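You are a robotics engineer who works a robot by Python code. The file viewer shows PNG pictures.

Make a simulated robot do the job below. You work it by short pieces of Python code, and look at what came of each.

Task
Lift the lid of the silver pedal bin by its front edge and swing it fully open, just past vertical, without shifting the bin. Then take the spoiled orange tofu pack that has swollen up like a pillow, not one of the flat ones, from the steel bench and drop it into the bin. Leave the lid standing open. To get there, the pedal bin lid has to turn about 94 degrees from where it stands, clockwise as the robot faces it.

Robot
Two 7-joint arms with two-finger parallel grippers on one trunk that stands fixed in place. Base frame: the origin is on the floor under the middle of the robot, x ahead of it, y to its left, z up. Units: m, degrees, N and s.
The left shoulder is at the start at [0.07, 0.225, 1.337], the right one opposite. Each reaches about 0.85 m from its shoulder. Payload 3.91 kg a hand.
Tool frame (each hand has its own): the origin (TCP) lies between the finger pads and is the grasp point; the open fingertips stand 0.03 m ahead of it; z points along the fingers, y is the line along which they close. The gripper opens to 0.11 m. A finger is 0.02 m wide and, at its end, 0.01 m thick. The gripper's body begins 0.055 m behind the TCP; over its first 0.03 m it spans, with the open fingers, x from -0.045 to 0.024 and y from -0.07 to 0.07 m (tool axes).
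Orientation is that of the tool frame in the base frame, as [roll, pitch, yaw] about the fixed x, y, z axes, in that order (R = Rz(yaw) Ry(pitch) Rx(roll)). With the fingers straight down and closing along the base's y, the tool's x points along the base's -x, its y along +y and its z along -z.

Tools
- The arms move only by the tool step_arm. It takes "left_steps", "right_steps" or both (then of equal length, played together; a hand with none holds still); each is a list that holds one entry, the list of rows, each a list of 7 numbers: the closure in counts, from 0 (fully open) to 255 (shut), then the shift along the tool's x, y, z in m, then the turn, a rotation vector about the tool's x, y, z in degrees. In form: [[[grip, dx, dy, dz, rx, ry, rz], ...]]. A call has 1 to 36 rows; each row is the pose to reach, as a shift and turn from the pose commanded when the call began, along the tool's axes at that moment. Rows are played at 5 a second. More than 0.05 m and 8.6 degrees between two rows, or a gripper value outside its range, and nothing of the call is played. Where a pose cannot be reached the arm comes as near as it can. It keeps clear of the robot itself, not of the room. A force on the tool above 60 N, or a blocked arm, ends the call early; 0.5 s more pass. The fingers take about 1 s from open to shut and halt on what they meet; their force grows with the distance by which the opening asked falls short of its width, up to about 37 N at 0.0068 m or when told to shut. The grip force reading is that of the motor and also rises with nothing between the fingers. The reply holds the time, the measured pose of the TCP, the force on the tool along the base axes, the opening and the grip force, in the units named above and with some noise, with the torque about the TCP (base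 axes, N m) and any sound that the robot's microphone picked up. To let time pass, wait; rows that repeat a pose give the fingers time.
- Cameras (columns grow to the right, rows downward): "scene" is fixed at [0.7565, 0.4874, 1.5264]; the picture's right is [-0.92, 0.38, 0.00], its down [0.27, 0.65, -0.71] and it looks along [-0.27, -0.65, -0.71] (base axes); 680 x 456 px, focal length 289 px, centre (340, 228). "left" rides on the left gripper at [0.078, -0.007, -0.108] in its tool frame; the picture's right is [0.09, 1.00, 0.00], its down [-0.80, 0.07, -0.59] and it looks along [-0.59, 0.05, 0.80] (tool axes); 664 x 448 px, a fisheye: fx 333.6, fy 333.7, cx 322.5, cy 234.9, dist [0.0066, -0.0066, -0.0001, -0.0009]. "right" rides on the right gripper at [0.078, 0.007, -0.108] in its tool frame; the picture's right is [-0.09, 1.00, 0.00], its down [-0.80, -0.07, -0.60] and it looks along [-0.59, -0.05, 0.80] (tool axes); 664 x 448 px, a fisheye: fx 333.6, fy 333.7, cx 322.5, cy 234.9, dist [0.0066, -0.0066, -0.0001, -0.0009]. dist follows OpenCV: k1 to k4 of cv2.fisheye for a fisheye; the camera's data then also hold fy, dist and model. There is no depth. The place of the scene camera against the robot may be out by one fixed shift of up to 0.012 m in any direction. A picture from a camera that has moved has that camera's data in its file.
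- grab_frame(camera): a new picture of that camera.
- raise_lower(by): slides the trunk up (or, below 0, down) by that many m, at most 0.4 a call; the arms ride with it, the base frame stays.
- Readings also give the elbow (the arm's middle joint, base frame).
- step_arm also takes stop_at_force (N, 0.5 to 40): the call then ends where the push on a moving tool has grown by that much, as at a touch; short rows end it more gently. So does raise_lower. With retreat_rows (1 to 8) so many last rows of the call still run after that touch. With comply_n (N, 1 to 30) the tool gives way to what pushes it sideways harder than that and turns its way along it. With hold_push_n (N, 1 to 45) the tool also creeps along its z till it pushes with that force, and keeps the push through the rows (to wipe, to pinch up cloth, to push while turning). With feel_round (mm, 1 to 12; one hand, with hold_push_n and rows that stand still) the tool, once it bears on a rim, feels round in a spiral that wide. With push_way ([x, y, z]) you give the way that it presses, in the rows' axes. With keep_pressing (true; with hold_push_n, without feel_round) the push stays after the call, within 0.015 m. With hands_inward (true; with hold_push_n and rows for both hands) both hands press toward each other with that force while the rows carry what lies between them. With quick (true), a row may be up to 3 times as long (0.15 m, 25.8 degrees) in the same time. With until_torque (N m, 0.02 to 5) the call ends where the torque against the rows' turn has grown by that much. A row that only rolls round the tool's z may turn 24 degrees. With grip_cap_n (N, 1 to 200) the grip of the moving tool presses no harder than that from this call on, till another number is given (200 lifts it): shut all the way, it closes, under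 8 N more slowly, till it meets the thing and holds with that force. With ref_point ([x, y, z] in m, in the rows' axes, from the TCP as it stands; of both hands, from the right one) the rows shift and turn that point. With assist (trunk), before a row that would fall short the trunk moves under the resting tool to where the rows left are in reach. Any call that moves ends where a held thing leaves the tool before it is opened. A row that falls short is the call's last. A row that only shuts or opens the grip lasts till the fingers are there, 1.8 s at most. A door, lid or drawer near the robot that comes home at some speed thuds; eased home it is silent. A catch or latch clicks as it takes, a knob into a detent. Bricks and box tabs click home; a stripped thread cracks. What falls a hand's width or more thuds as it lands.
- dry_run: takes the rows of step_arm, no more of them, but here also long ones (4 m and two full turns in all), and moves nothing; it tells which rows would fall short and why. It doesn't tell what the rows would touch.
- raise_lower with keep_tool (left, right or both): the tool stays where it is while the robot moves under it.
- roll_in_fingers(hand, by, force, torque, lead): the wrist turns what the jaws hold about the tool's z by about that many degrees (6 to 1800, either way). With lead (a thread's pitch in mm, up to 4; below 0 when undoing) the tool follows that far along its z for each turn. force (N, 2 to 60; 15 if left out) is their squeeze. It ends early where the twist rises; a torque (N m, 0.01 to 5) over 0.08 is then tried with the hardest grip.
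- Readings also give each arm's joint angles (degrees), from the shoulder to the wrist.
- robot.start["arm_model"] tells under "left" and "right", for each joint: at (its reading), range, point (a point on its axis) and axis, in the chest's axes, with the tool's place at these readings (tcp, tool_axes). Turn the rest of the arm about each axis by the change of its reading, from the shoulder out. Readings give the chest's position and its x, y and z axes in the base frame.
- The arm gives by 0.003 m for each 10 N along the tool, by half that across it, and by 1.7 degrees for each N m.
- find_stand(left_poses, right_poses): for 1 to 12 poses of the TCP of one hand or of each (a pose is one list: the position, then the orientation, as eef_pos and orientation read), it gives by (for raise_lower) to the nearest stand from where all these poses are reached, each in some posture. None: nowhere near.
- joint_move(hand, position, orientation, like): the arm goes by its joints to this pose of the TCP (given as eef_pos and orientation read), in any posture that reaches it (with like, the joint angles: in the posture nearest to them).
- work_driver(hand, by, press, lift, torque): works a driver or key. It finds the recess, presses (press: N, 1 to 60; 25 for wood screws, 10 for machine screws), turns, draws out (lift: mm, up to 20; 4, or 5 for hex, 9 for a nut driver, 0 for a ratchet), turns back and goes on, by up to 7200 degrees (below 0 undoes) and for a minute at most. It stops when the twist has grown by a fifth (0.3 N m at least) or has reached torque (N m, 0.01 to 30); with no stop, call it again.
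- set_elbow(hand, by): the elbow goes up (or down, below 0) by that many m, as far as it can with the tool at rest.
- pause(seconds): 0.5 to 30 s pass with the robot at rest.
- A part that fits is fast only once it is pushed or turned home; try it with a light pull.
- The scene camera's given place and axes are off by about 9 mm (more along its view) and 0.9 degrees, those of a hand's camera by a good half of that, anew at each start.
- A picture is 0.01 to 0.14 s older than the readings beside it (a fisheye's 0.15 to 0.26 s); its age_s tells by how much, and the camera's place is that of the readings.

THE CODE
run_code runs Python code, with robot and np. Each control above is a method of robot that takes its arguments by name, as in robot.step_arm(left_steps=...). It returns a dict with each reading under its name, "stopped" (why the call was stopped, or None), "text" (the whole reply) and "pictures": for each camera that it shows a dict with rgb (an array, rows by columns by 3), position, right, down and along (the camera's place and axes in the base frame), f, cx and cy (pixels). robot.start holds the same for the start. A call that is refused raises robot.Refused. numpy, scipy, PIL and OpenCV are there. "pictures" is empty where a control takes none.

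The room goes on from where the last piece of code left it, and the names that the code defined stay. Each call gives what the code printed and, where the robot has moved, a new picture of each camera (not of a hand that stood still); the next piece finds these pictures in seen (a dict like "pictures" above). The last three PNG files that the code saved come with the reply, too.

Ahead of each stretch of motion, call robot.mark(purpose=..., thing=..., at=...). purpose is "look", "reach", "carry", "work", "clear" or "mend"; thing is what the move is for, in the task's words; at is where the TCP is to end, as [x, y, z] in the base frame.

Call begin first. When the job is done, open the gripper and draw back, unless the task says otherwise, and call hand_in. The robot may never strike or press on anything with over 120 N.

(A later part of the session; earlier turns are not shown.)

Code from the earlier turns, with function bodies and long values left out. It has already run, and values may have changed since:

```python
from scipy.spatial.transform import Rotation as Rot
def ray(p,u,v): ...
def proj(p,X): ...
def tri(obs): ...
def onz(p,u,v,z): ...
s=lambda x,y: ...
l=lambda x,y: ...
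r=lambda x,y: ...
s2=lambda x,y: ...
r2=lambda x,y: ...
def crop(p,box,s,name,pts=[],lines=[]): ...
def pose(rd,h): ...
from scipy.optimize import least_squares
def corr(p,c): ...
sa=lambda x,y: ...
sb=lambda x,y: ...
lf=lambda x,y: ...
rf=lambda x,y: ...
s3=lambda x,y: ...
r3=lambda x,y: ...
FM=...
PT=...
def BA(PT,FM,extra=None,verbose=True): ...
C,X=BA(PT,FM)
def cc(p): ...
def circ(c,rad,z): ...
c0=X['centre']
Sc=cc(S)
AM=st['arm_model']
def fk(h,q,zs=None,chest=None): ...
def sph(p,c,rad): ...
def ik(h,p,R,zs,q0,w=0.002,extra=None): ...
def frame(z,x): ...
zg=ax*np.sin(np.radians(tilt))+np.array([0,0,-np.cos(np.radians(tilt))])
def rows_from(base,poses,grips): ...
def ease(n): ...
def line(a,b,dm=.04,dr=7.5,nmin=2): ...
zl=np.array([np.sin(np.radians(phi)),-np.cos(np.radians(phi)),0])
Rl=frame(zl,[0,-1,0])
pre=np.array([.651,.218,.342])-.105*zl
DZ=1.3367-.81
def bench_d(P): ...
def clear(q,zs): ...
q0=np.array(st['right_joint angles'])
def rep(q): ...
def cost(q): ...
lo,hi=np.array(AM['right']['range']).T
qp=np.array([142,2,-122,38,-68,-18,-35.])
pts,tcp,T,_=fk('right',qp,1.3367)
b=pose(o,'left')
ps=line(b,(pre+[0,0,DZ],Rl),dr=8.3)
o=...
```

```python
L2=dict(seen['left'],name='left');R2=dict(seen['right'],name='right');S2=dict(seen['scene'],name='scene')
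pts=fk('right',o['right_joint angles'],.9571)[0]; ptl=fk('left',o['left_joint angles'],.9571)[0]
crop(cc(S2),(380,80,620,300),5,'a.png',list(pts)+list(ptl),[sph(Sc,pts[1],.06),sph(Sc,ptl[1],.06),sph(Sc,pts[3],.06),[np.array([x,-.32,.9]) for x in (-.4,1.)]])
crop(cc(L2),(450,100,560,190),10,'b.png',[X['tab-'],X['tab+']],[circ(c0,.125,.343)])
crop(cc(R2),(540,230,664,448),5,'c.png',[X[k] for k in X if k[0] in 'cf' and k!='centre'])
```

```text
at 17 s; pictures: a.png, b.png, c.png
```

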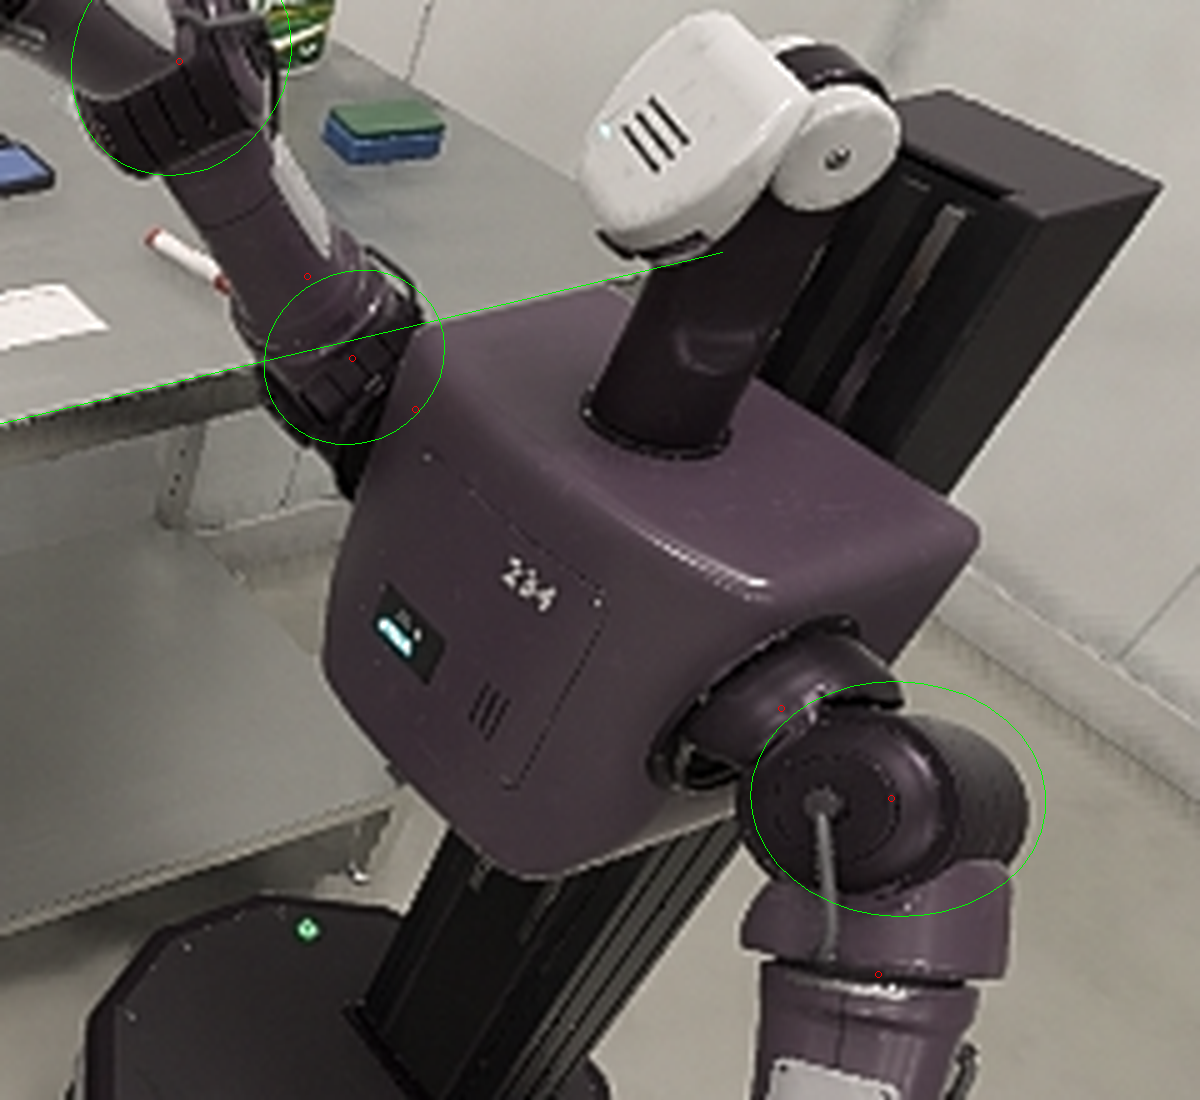

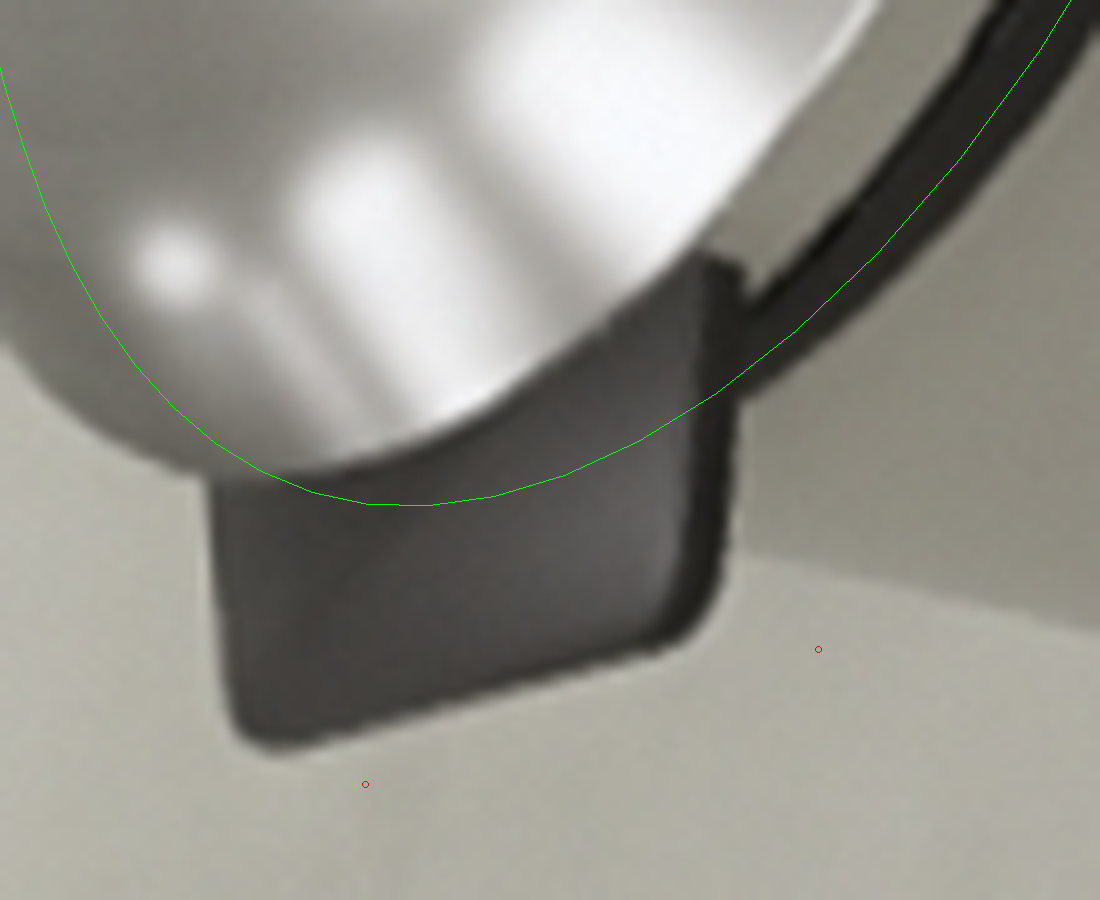

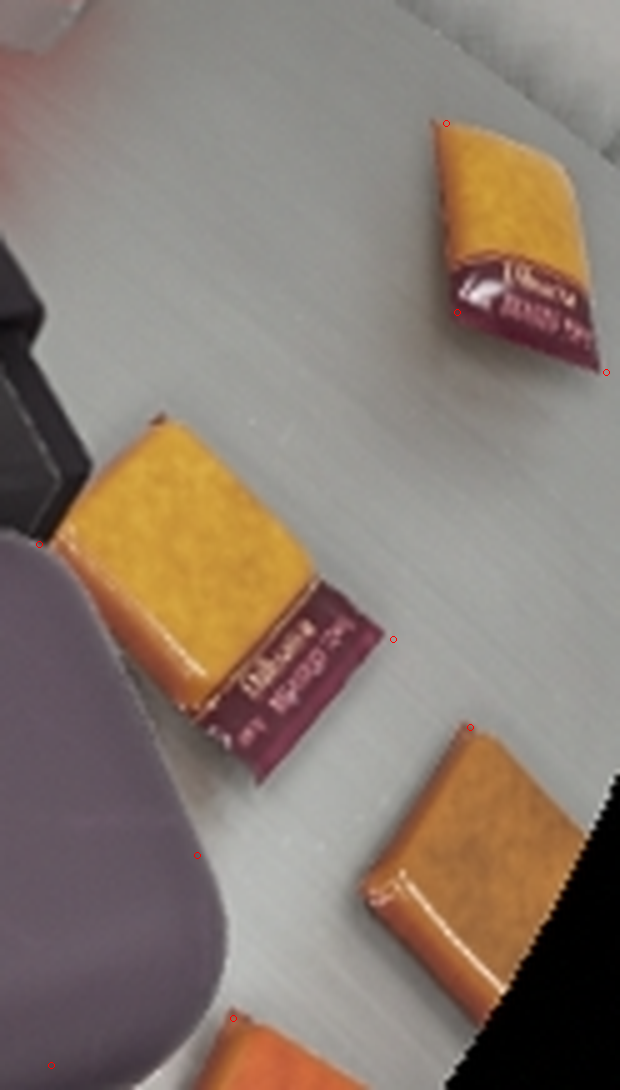

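```python
l2=lambda x,y:(L2,450+x/10,100+y/10)
rr2=lambda x,y:(R2,540+x/5,230+y/5)
PT['tab-'].append(l2(690,645));PT['tab+'].append(l2(235,758))
PT['c1'].append(rr2(602,375));PT['c2'].append(rr2(456,326));PT['c3'].append(rr2(433,119))
PT['f9'].append(rr2(386,632));PT['f8'].append(rr2(467,720));PT['f7'].append(rr2(231,1008))
C,X=BA(PT,FM)
c0=X['centre']
crop(cc(L2),(400,0,664,190),5,'b.png',[X['tab-'],X['tab+'],c0],[circ(c0,.123,X['tab-'][2])])
```

```text
cost 25.436728184722277 79 max 3.1337795670726605 [0.0096 0.0556 0.0298]
scene [-0.9015 -1.0186 -0.5902] [-0.0092  0.0067  0.0131]
left [-0.0579  0.169   0.345 ] [-0.0033  0.0007 -0.0069]
right [ 0.2862 -0.1333  0.1972] [-0.0009 -0.002  -0.006 ]
centre [0.6508 0.0816 0.3875] [0.0028 0.0018 0.0053] [(-0.0, -0.0), (0.1, 0.3), (-0.0, -0.3)]
tab- [0.6167 0.2261 0.3549] [0.0028 0.0011 0.0019] [(0.2, 0.1), (0.6, 0.5), (-0.1, 0.2), (0.1, -0.3)]
tab+ [0.6852 0.2255 0.3552] [0.0029 0.001  0.0016] [(-0.3, -0.4), (-0.1, 0.2), (0.4, -0.4), (0.1, 0.2)]
h- [ 0.6142 -0.0459  0.3437] [0.0029 0.0021 0.0059] [(0.1, 0.1), (-0.3, -0.6), (0.1, 0.8)]
h+ [ 0.6848 -0.0454  0.3456] [0.003  0.0021 0.0058] [(0.0, 0.0), (-0.1, -0.2), (0.0, 0.3)]
c1 [ 0.4747 -0.7996  0.9189] [0.0019 0.0091 0.0064] [(0.7, 0.2), (-0.0, 0.3), (-0.2, -0.3)]
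c2 [ 0.55   -0.7674  0.9159] [0.0016 0.0075 0.0055] [(1.9, 0.5), (0.2, 0.3), (-0.6, -1.6)]
c3 [ 0.5998 -0.8712  0.919 ] [0.0018 0.0092 0.0058] [(-0.4, 0.1), (0.1, 0.2), (0.7, 0.4)]
f1 [ 0.5246 -0.4067  0.9153] [0.0014 0.002  0.0035] [(0.3, 0.1), (-0.1, 0.3)]
f2 [ 0.6429 -0.3997  0.9103] [0.0016 0.0019 0.0031] [(-0.9, -0.4), (0.3, -0.9)]
f3 [ 0.6394 -0.5417  0.9102] [0.0018 0.0034 0.0039] [(-1.0, -0.6), (0.4, -1.0)]
f4 [ 0.4665 -0.3821  0.9081] [0.0015 0.0018 0.0036] [(-0.7, -0.1), (0.1, -0.6)]
f5 [ 0.5294 -0.4903  0.9155] [0.0015 0.003  0.004 ] [(0.1, 0.0), (-0.0, 0.0)]
f6 [ 0.6487 -0.4822  0.9119] [0.0018 0.0027 0.0035] [(0.1, 0.0), (-0.0, 0.1)]
f7 [ 0.484  -0.4635  0.909 ] [0.0014 0.0025 0.0038] [(-0.6, -0.1), (-0.4, -0.1), (-0.2, 0.6)]
f8 [ 0.4639 -0.6111  0.9092] [0.0017 0.0049 0.005 ] [(0.0, -0.1), (-0.4, 0.2), (-0.3, 0.5)]
f9 [ 0.5118 -0.6096  0.916 ] [0.0014 0.0046 0.0046] [(-0.3, 0.0), (-0.2, 0.1), (0.1, 0.5)]
btn [ 0.7753 -0.4398  0.9185] [0.002  0.0022 0.0029] [(0.3, 0.2), (-0.1, 0.3)]
disp [ 0.8306 -0.4411  0.9164] [0.0022 0.0022 0.0028] [(0.1, 0.1), (-0.1, 0.2)]
at 17 s; pictures: b.png
```

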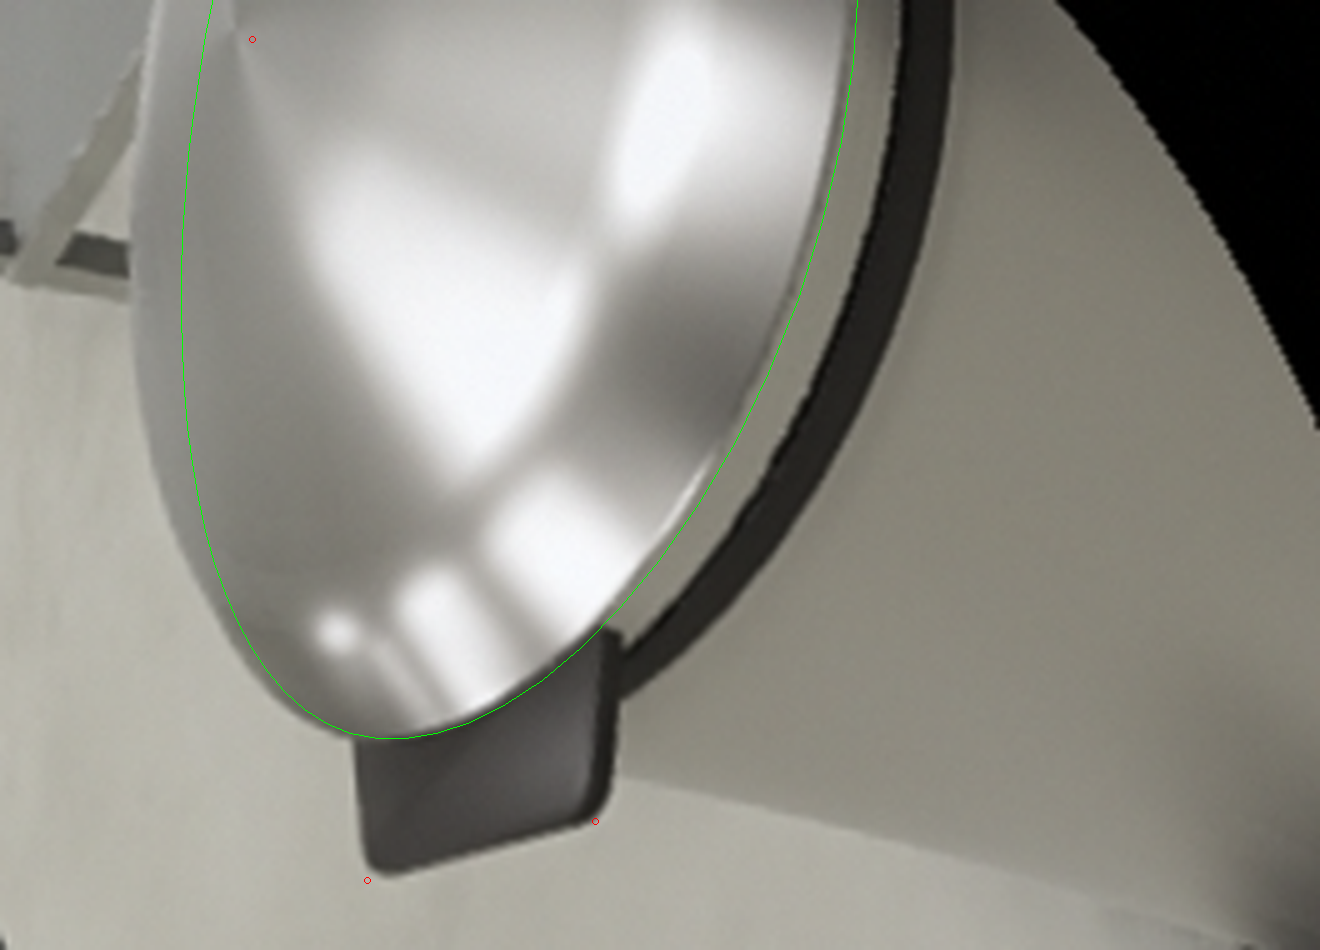

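```python
robot.mark(purpose='reach',thing='pedal bin lid',at=[.565,.279,.353])
o=robot.raise_lower(by=-.135); print(o['text'])
```

```text
clock: 19.0
left_eef_pos: [0.5646, 0.2797, 0.3526]
left_orientation: [-89.7, -0.1, -124.9]
left_force: [-1.6, 0.2, -0.1]
left_ft_torque: [0.01, 0.03, 0.0]
left_opening: 0.0499
left_finger_force: 0.1
left_joint angles: [25.3, 39.6, -78.6, 47.4, 49.2, 37.7, 166.3]
left_elbow: [0.1771, 0.401, 0.6023]
right_eef_pos: [0.7059, -0.2105, 1.1471]
right_orientation: [-158.7, -84.0, -51.8]
right_force: [-0.3, -0.9, -0.5]
right_ft_torque: [0.04, -0.01, -0.01]
right_opening: 0.11
right_finger_force: 0.0
right_joint angles: [142.6, 3.4, -119.6, 40.0, -69.2, -20.0, -35.4]
right_elbow: [0.2581, -0.2244, 1.0547]
trunk travel left (down, up): [-0.317, 0.623]
chest position: [0.0026, 0.0019, 0.8217]
chest axes: [[1.0, 0.0, -0.0039], [0.0, 1.0, -0.001], [0.0039, 0.001, 1.0]]
at 19 s; pictures: scene, right, left
```

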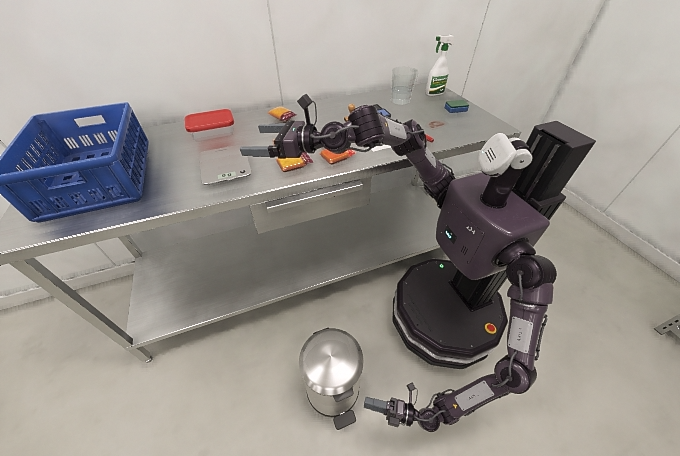

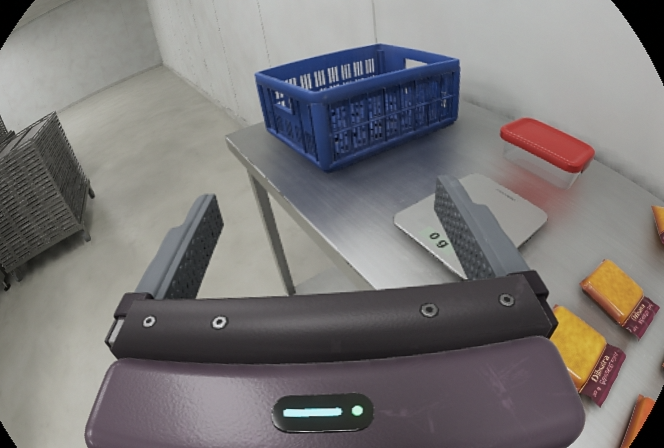

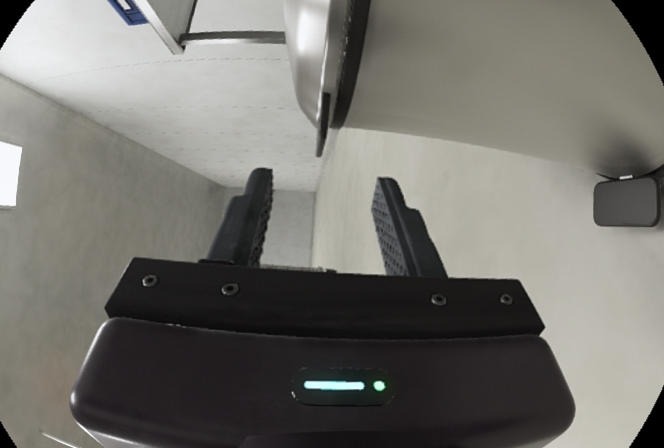

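```python
L3=dict(robot.grab_frame(camera='left')['pictures']['left'],name='left');R3=dict(seen['right'],name='right');S3=dict(seen['scene'],name='scene')
def tabl(z): return [np.array([x,y,z]) for x,y in ((.617,.2),(.617,.2258),(.685,.2258),(.685,.2))]
crop(cc(L3),(270,0,400,170),7,'a.png',[],[circ(c0,.123,.355),circ(c0,.123,.345),circ(c0,.123,.335),tabl(.355),tabl(.350)])
cx,cy=c0[:2]
H=np.array([cx,-.043,.346])
# fingertip centre
tipc=np.array([.652,.2185,.3525]); G=tipc-.03*zl
for sx in(-1,1):
    cpt=tipc+Rl.apply([sx*.01,0,0]); print(cpt,np.hypot(cpt[0]-cx,cpt[1]-cy))
print(G)
def arc(a,g=None,R=None,H_=None):
    g=G if g is None else g; R=Rl if R is None else R; H_=H if H_ is None else H_
    Ra=Rot.from_rotvec([np.radians(a),0,0]); return (H_+Ra.apply(g-H_),Ra*R)
b=pose(o,'left')
ps=line(b,(G,Rl),dm=.025)+[arc(a) for a in np.linspace(4,100,25)]
print(robot.dry_run(left_steps=rows_from(b,ps,200))['text'])
```

```text
[0.6577 0.2267 0.3525] 0.14529343927021815
[0.6463 0.2103 0.3525] 0.1288244532404202
[0.6274 0.2357 0.3525]
every row is in reach
at 19 s; pictures: scene, a.png
```

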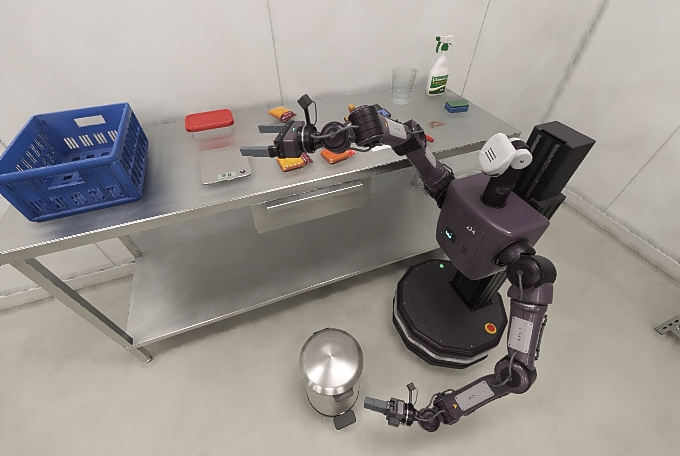

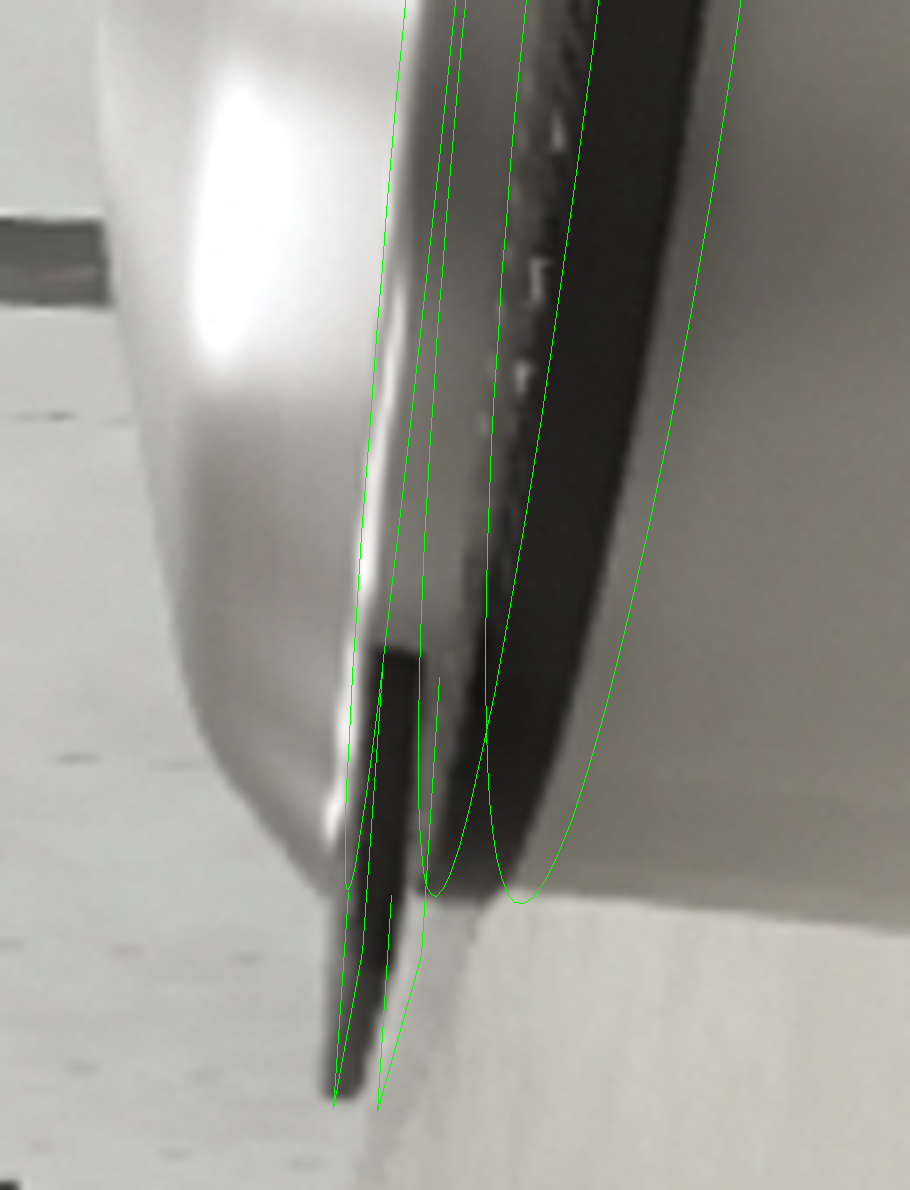

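```python
tipc=np.array([.654,.2185,.3542]); G=tipc-.03*zl
robot.mark(purpose='reach',thing='front edge of the pedal bin lid',at=[float(v) for v in G])
b=pose(o,'left')
ps=line(b,(G,Rl),dm=.02)
o=robot.step_arm(left_steps=rows_from(b,ps+[ps[-1]],list(np.round(np.linspace(150,205,len(ps))))+[255]),grip_cap_n=2.5)
print(o['text'])
L4=dict(robot.grab_frame(camera='left')['pictures']['left'],name='left')
crop(cc(L4),(230,80,430,280),5,'a.png')
```

```text
clock: 22.8
left_eef_pos: [0.6309, 0.2341, 0.3531]
left_orientation: [-90.0, 0.2, -125.2]
left_force: [1.3, 0.7, 2.9]
left_ft_torque: [-0.09, 0.06, 0.01]
left_opening: 0.0049
left_finger_force: 3.8
left_joint angles: [29.2, 28.9, -65.8, 38.6, 30.1, 43.0, 152.8]
left_elbow: [0.2064, 0.3549, 0.5871]
right_eef_pos: [0.7059, -0.2092, 1.1469]
right_orientation: [-159.0, -83.9, -51.5]
right_force: [-0.5, -0.3, -0.9]
right_ft_torque: [0.01, 0.0, 0.01]
right_opening: 0.11
right_finger_force: 0.0
right_joint angles: [142.6, 3.4, -119.6, 39.9, -69.2, -20.0, -35.4]
right_elbow: [0.2573, -0.2257, 1.0552]
left joints allow a turn about the tool's z of: [350.0, -100.0]
trunk travel left (down, up): [-0.317, 0.623]
chest position: [0.0026, 0.0016, 0.8213]
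chest axes: [[1.0, 0.0, -0.0039], [0.0, 1.0, -0.0008], [0.0039, 0.0008, 1.0]]
at 23 s; pictures: scene, left, a.png
```

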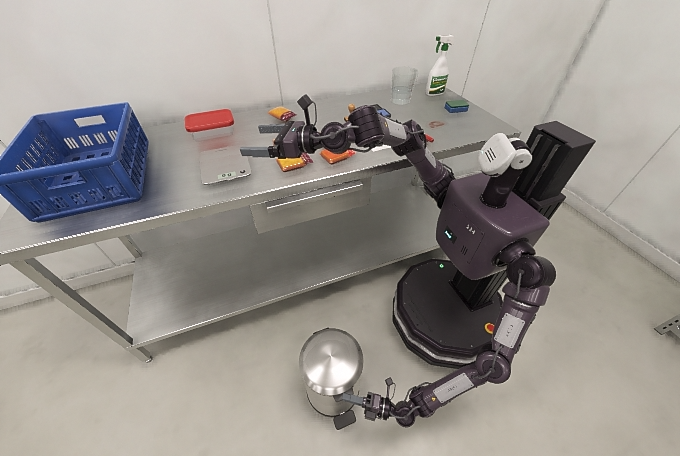

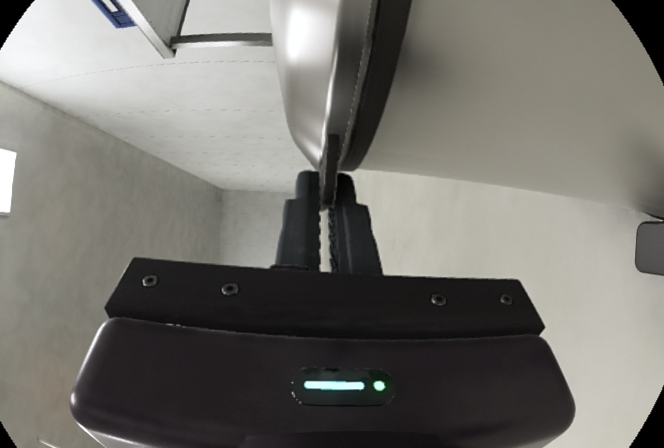

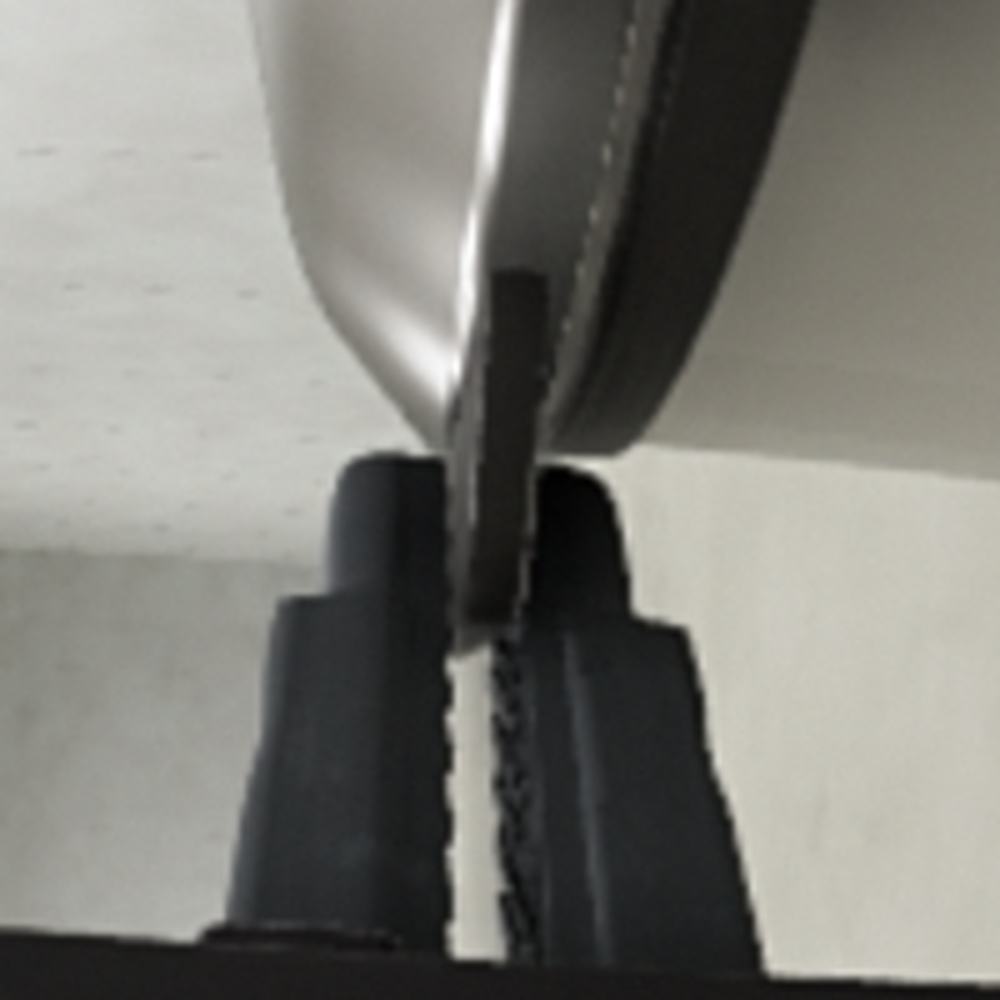

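```python
H=np.array([cx,-.043,.349])
G0,RG0=pose(o,'left')
robot.mark(purpose='work',thing='pedal bin lid',at=[float(v) for v in arc(94,G0,RG0)[0]])
angs=[1.5,4,7,11,15,19,23,27,31,35,39,43,46,48]
ps=[arc(a,G0,RG0) for a in angs]
o=robot.step_arm(left_steps=rows_from((G0,RG0),ps,255)); cmdL=ps[-1]
print(o['text']); print(cmdL[0])
L5=dict(robot.grab_frame(camera='left')['pictures']['left'],name='left')
S5=dict(robot.grab_frame(camera='scene')['pictures']['scene'],name='scene')
crop(cc(L5),(230,80,430,280),5,'a.png')
crop(cc(S5),(270,300,400,445),7,'b.png')
```

```text
clock: 26.0
left_eef_pos: [0.6301, 0.1402, 0.5582]
left_orientation: [-122.9, 37.5, -136.8]
left_force: [-1.9, -0.7, -1.2]
left_ft_torque: [-0.01, -0.04, -0.11]
left_opening: 0.005
left_finger_force: 4.1
left_joint angles: [53.8, 55.5, -73.9, 103.7, -8.7, -24.9, 123.3]
left_elbow: [0.2212, 0.4611, 0.7164]
right_eef_pos: [0.7062, -0.2089, 1.1472]
right_orientation: [-159.0, -84.0, -51.6]
right_force: [0.2, -0.7, 0.7]
right_ft_torque: [-0.01, 0.01, 0.05]
right_opening: 0.11
right_finger_force: 0.0
right_joint angles: [142.6, 3.4, -119.6, 39.9, -69.2, -20.1, -35.4]
right_elbow: [0.2612, -0.2243, 1.0545]
left joints allow a turn about the tool's z of: [330.0, -120.0]
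trunk travel left (down, up): [-0.317, 0.623]
chest position: [0.0028, 0.0017, 0.8215]
chest axes: [[1.0, 0.0001, -0.0042], [-0.0001, 1.0, -0.0009], [0.0042, 0.0009, 1.0]]
[0.6309 0.1394 0.5577]
at 26 s; pictures: scene, left, a.png, b.png
```

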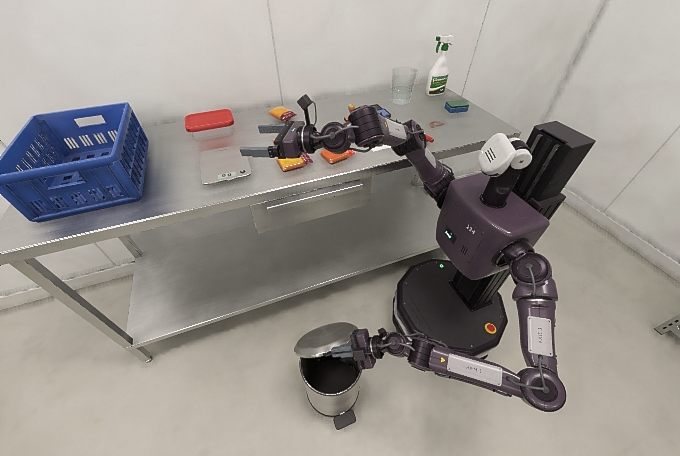

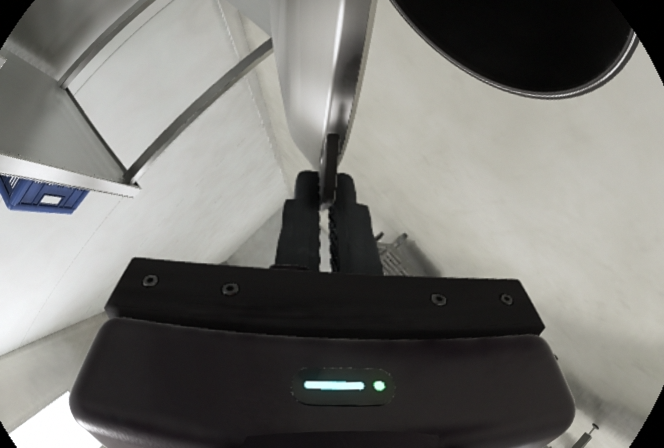

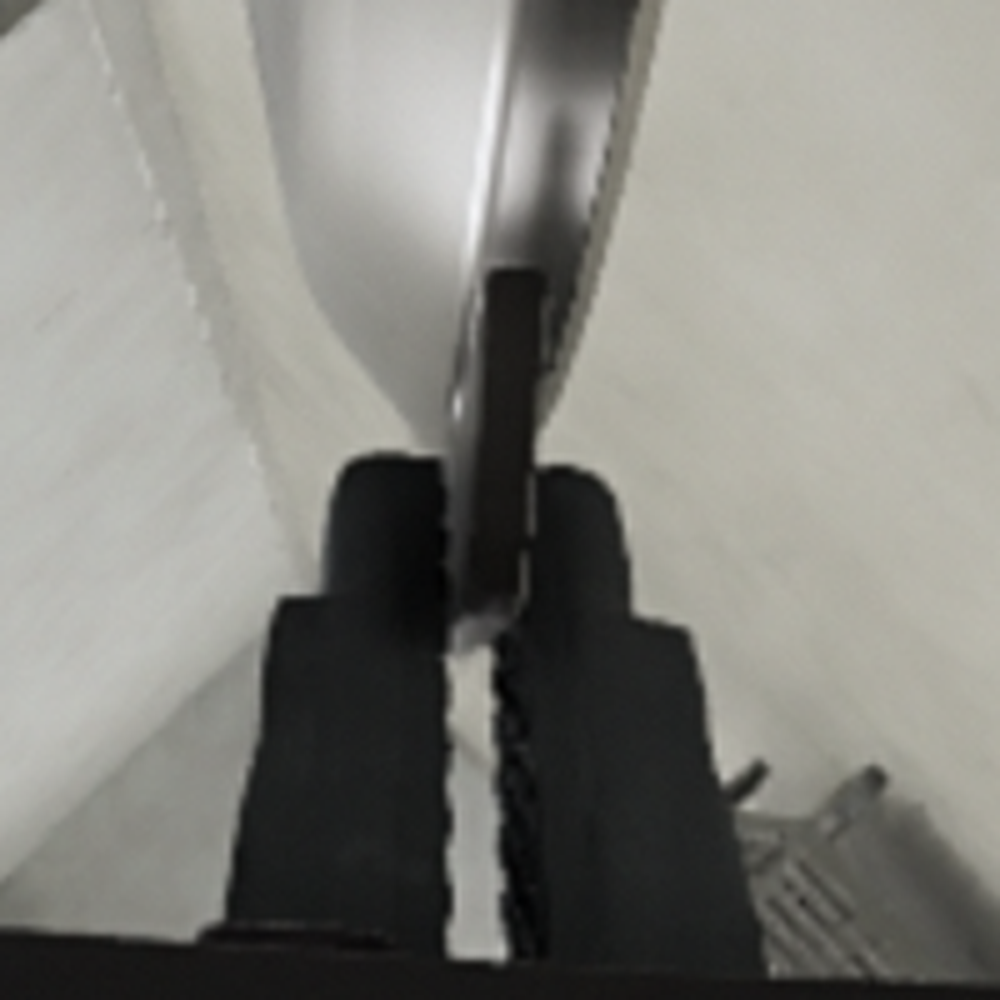

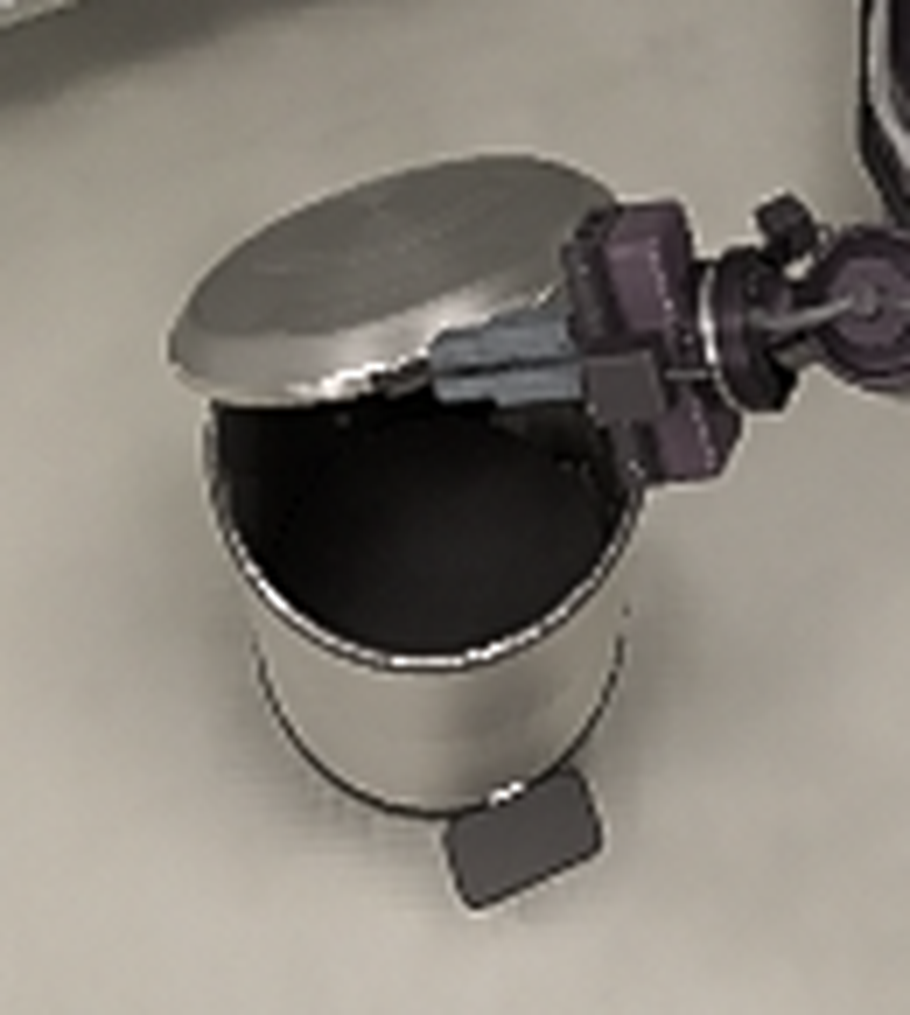

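```python
angs=[50,53,57,61,65,69,73,77,81,84,87,89,91,92.3,93.2,93.7]
ps=[arc(a,G0,RG0) for a in angs]
o=robot.step_arm(left_steps=rows_from(cmdL,ps,255)); cmdL=ps[-1]
print(o['text']); print(cmdL[0])
fs=[]
for i in range(8):
    g=robot.grab_frame(camera='left'); 
    if 'left_force' in g: fs.append(g['left_force'])
print(g.keys(),np.mean(fs,0) if fs else None)
L6=dict(g['pictures']['left'],name='left')
S6=dict(robot.grab_frame(camera='scene')['pictures']['scene'],name='scene')
def lid(a):
    Ra=Rot.from_rotvec([np.radians(a),0,0])
    return [[H+Ra.apply(p-H) for p in l_] for l_ in (circ(c0,.124,.348),tabl(.354))]
crop(cc(L6),(130,0,664,280),2.4,'a.png',[],lid(93.7)+[circ(c0,.123,.346)])
crop(cc(S6),(260,260,400,445),6,'b.png',[],lid(93.7))
```

```text
clock: 29.4
left_eef_pos: [0.6314, -0.0655, 0.6245]
left_orientation: [173.1, 54.4, 174.3]
left_force: [-4.4, 1.7, -0.4]
left_ft_torque: [0.04, 0.02, 0.04]
left_opening: 0.005
left_finger_force: 4.2
left_joint angles: [71.1, 4.7, -69.6, 78.6, -64.2, -72.2, 127.9]
left_elbow: [0.357, 0.2321, 0.7298]
right_eef_pos: [0.7061, -0.2114, 1.1463]
right_orientation: [-158.6, -84.0, -51.9]
right_force: [0.7, -0.3, 0.6]
right_ft_torque: [-0.01, 0.03, 0.01]
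right_opening: 0.11
right_finger_force: 0.1
right_joint angles: [142.6, 3.3, -119.6, 39.8, -69.2, -20.0, -35.4]
right_elbow: [0.2574, -0.2274, 1.0527]
left joints allow a turn about the tool's z of: [250.0, -180.0]
trunk travel left (down, up): [-0.317, 0.623]
chest position: [0.0032, 0.0006, 0.8213]
chest axes: [[1.0, 0.0001, -0.0045], [-0.0001, 1.0, 0.0005], [0.0045, -0.0005, 1.0]]
[ 0.6309 -0.065   0.6253]
dict_keys(['stopped', 'text', 'taken', 'pictures']) None
at 29 s; pictures: scene, left, a.png, b.png
```

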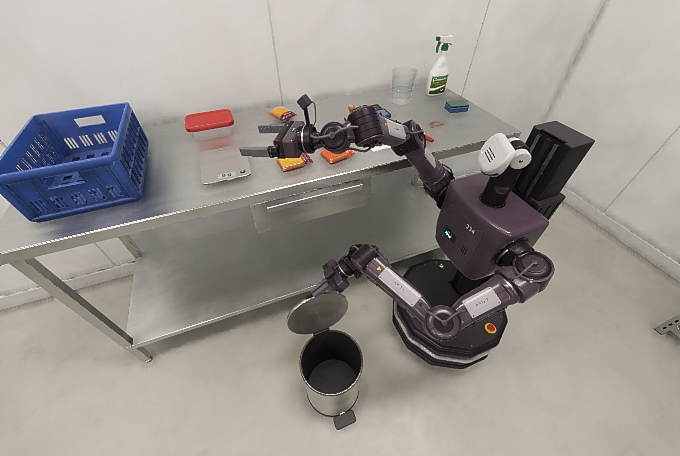

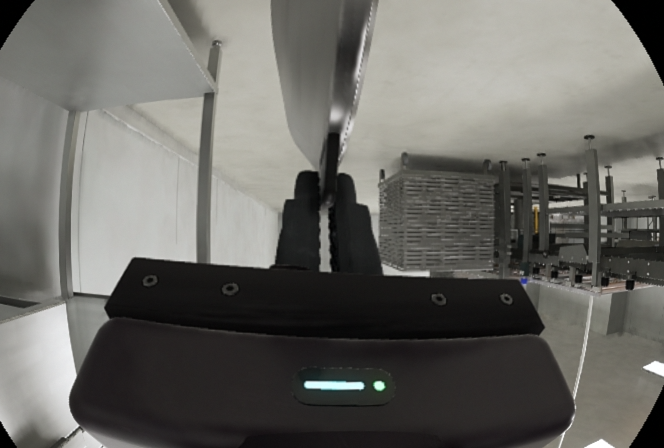

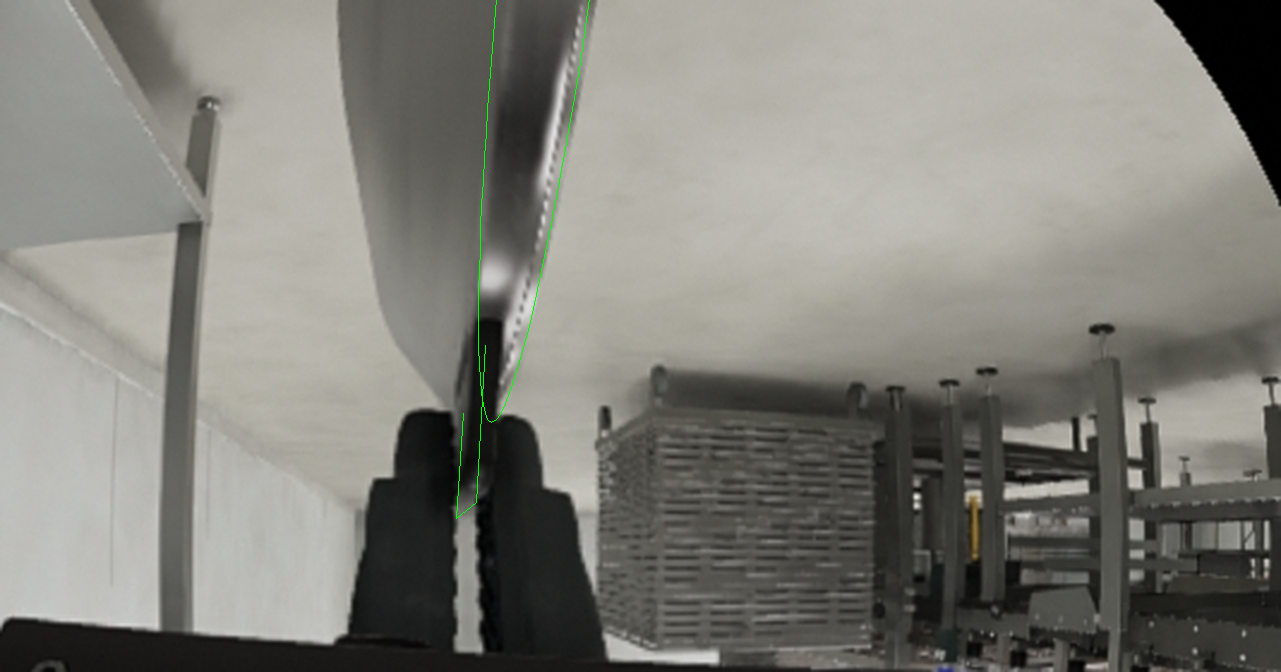

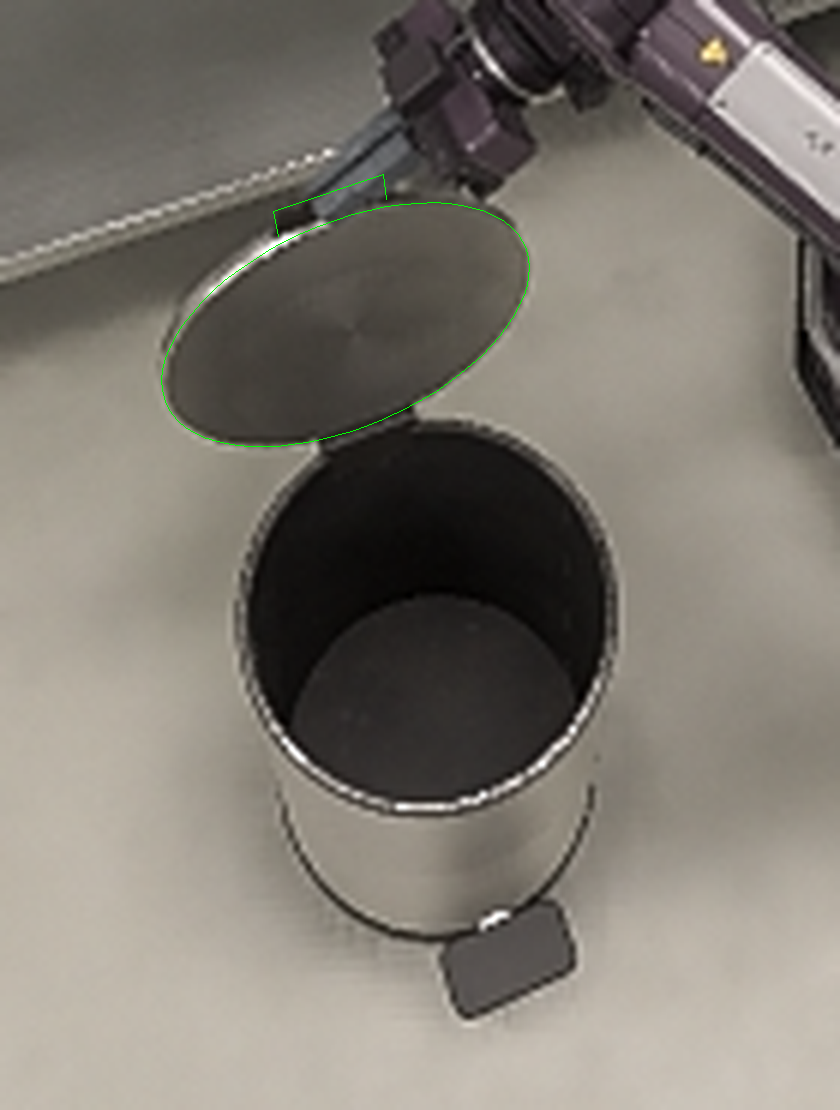

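```python
robot.mark(purpose='clear',thing='pedal bin lid',at=[float(v) for v in cmdL[0]])
o=robot.step_arm(left_steps=[[[150,0,0,0,0,0,0]]],grip_cap_n=200)
print(o['text'])
L7=dict(robot.grab_frame(camera='left')['pictures']['left'],name='left')
S7=dict(robot.grab_frame(camera='scene')['pictures']['scene'],name='scene')
crop(cc(L7),(230,0,430,280),4,'a.png',[],lid(93.7))
crop(cc(S7),(260,260,400,445),6,'b.png',[],lid(93.7))
```

```text
clock: 30.9
left_eef_pos: [0.6311, -0.0648, 0.6264]
left_orientation: [173.2, 54.3, 174.2]
left_force: [-0.6, -0.5, -0.4]
left_mean force: [-0.07, 0.2, -0.08]
left_ft_torque: [-0.02, 0.0, -0.02]
left_opening: 0.045
left_finger_force: 0.1
left_joint angles: [70.9, 4.7, -69.1, 78.8, -64.7, -72.4, 128.1]
left_elbow: [0.3551, 0.2291, 0.7285]
right_eef_pos: [0.7061, -0.2115, 1.1463]
right_orientation: [-158.6, -84.0, -52.0]
right_force: [0.2, -0.1, -0.2]
right_mean force: [0.09, -0.05, -0.06]
right_ft_torque: [0.02, 0.01, 0.0]
right_opening: 0.11
right_finger_force: 0.1
right_joint angles: [142.7, 3.4, -119.6, 39.9, -69.2, -20.0, -35.4]
right_elbow: [0.2574, -0.2274, 1.0527]
left joints allow a turn about the tool's z of: [260.0, -180.0]
trunk travel left (down, up): [-0.317, 0.623]
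chest position: [0.0034, 0.0006, 0.8213]
chest axes: [[1.0, 0.0, -0.0047], [0.0, 1.0, 0.0005], [0.0047, -0.0005, 1.0]]
at 31 s; pictures: scene, left, a.png, b.png
```

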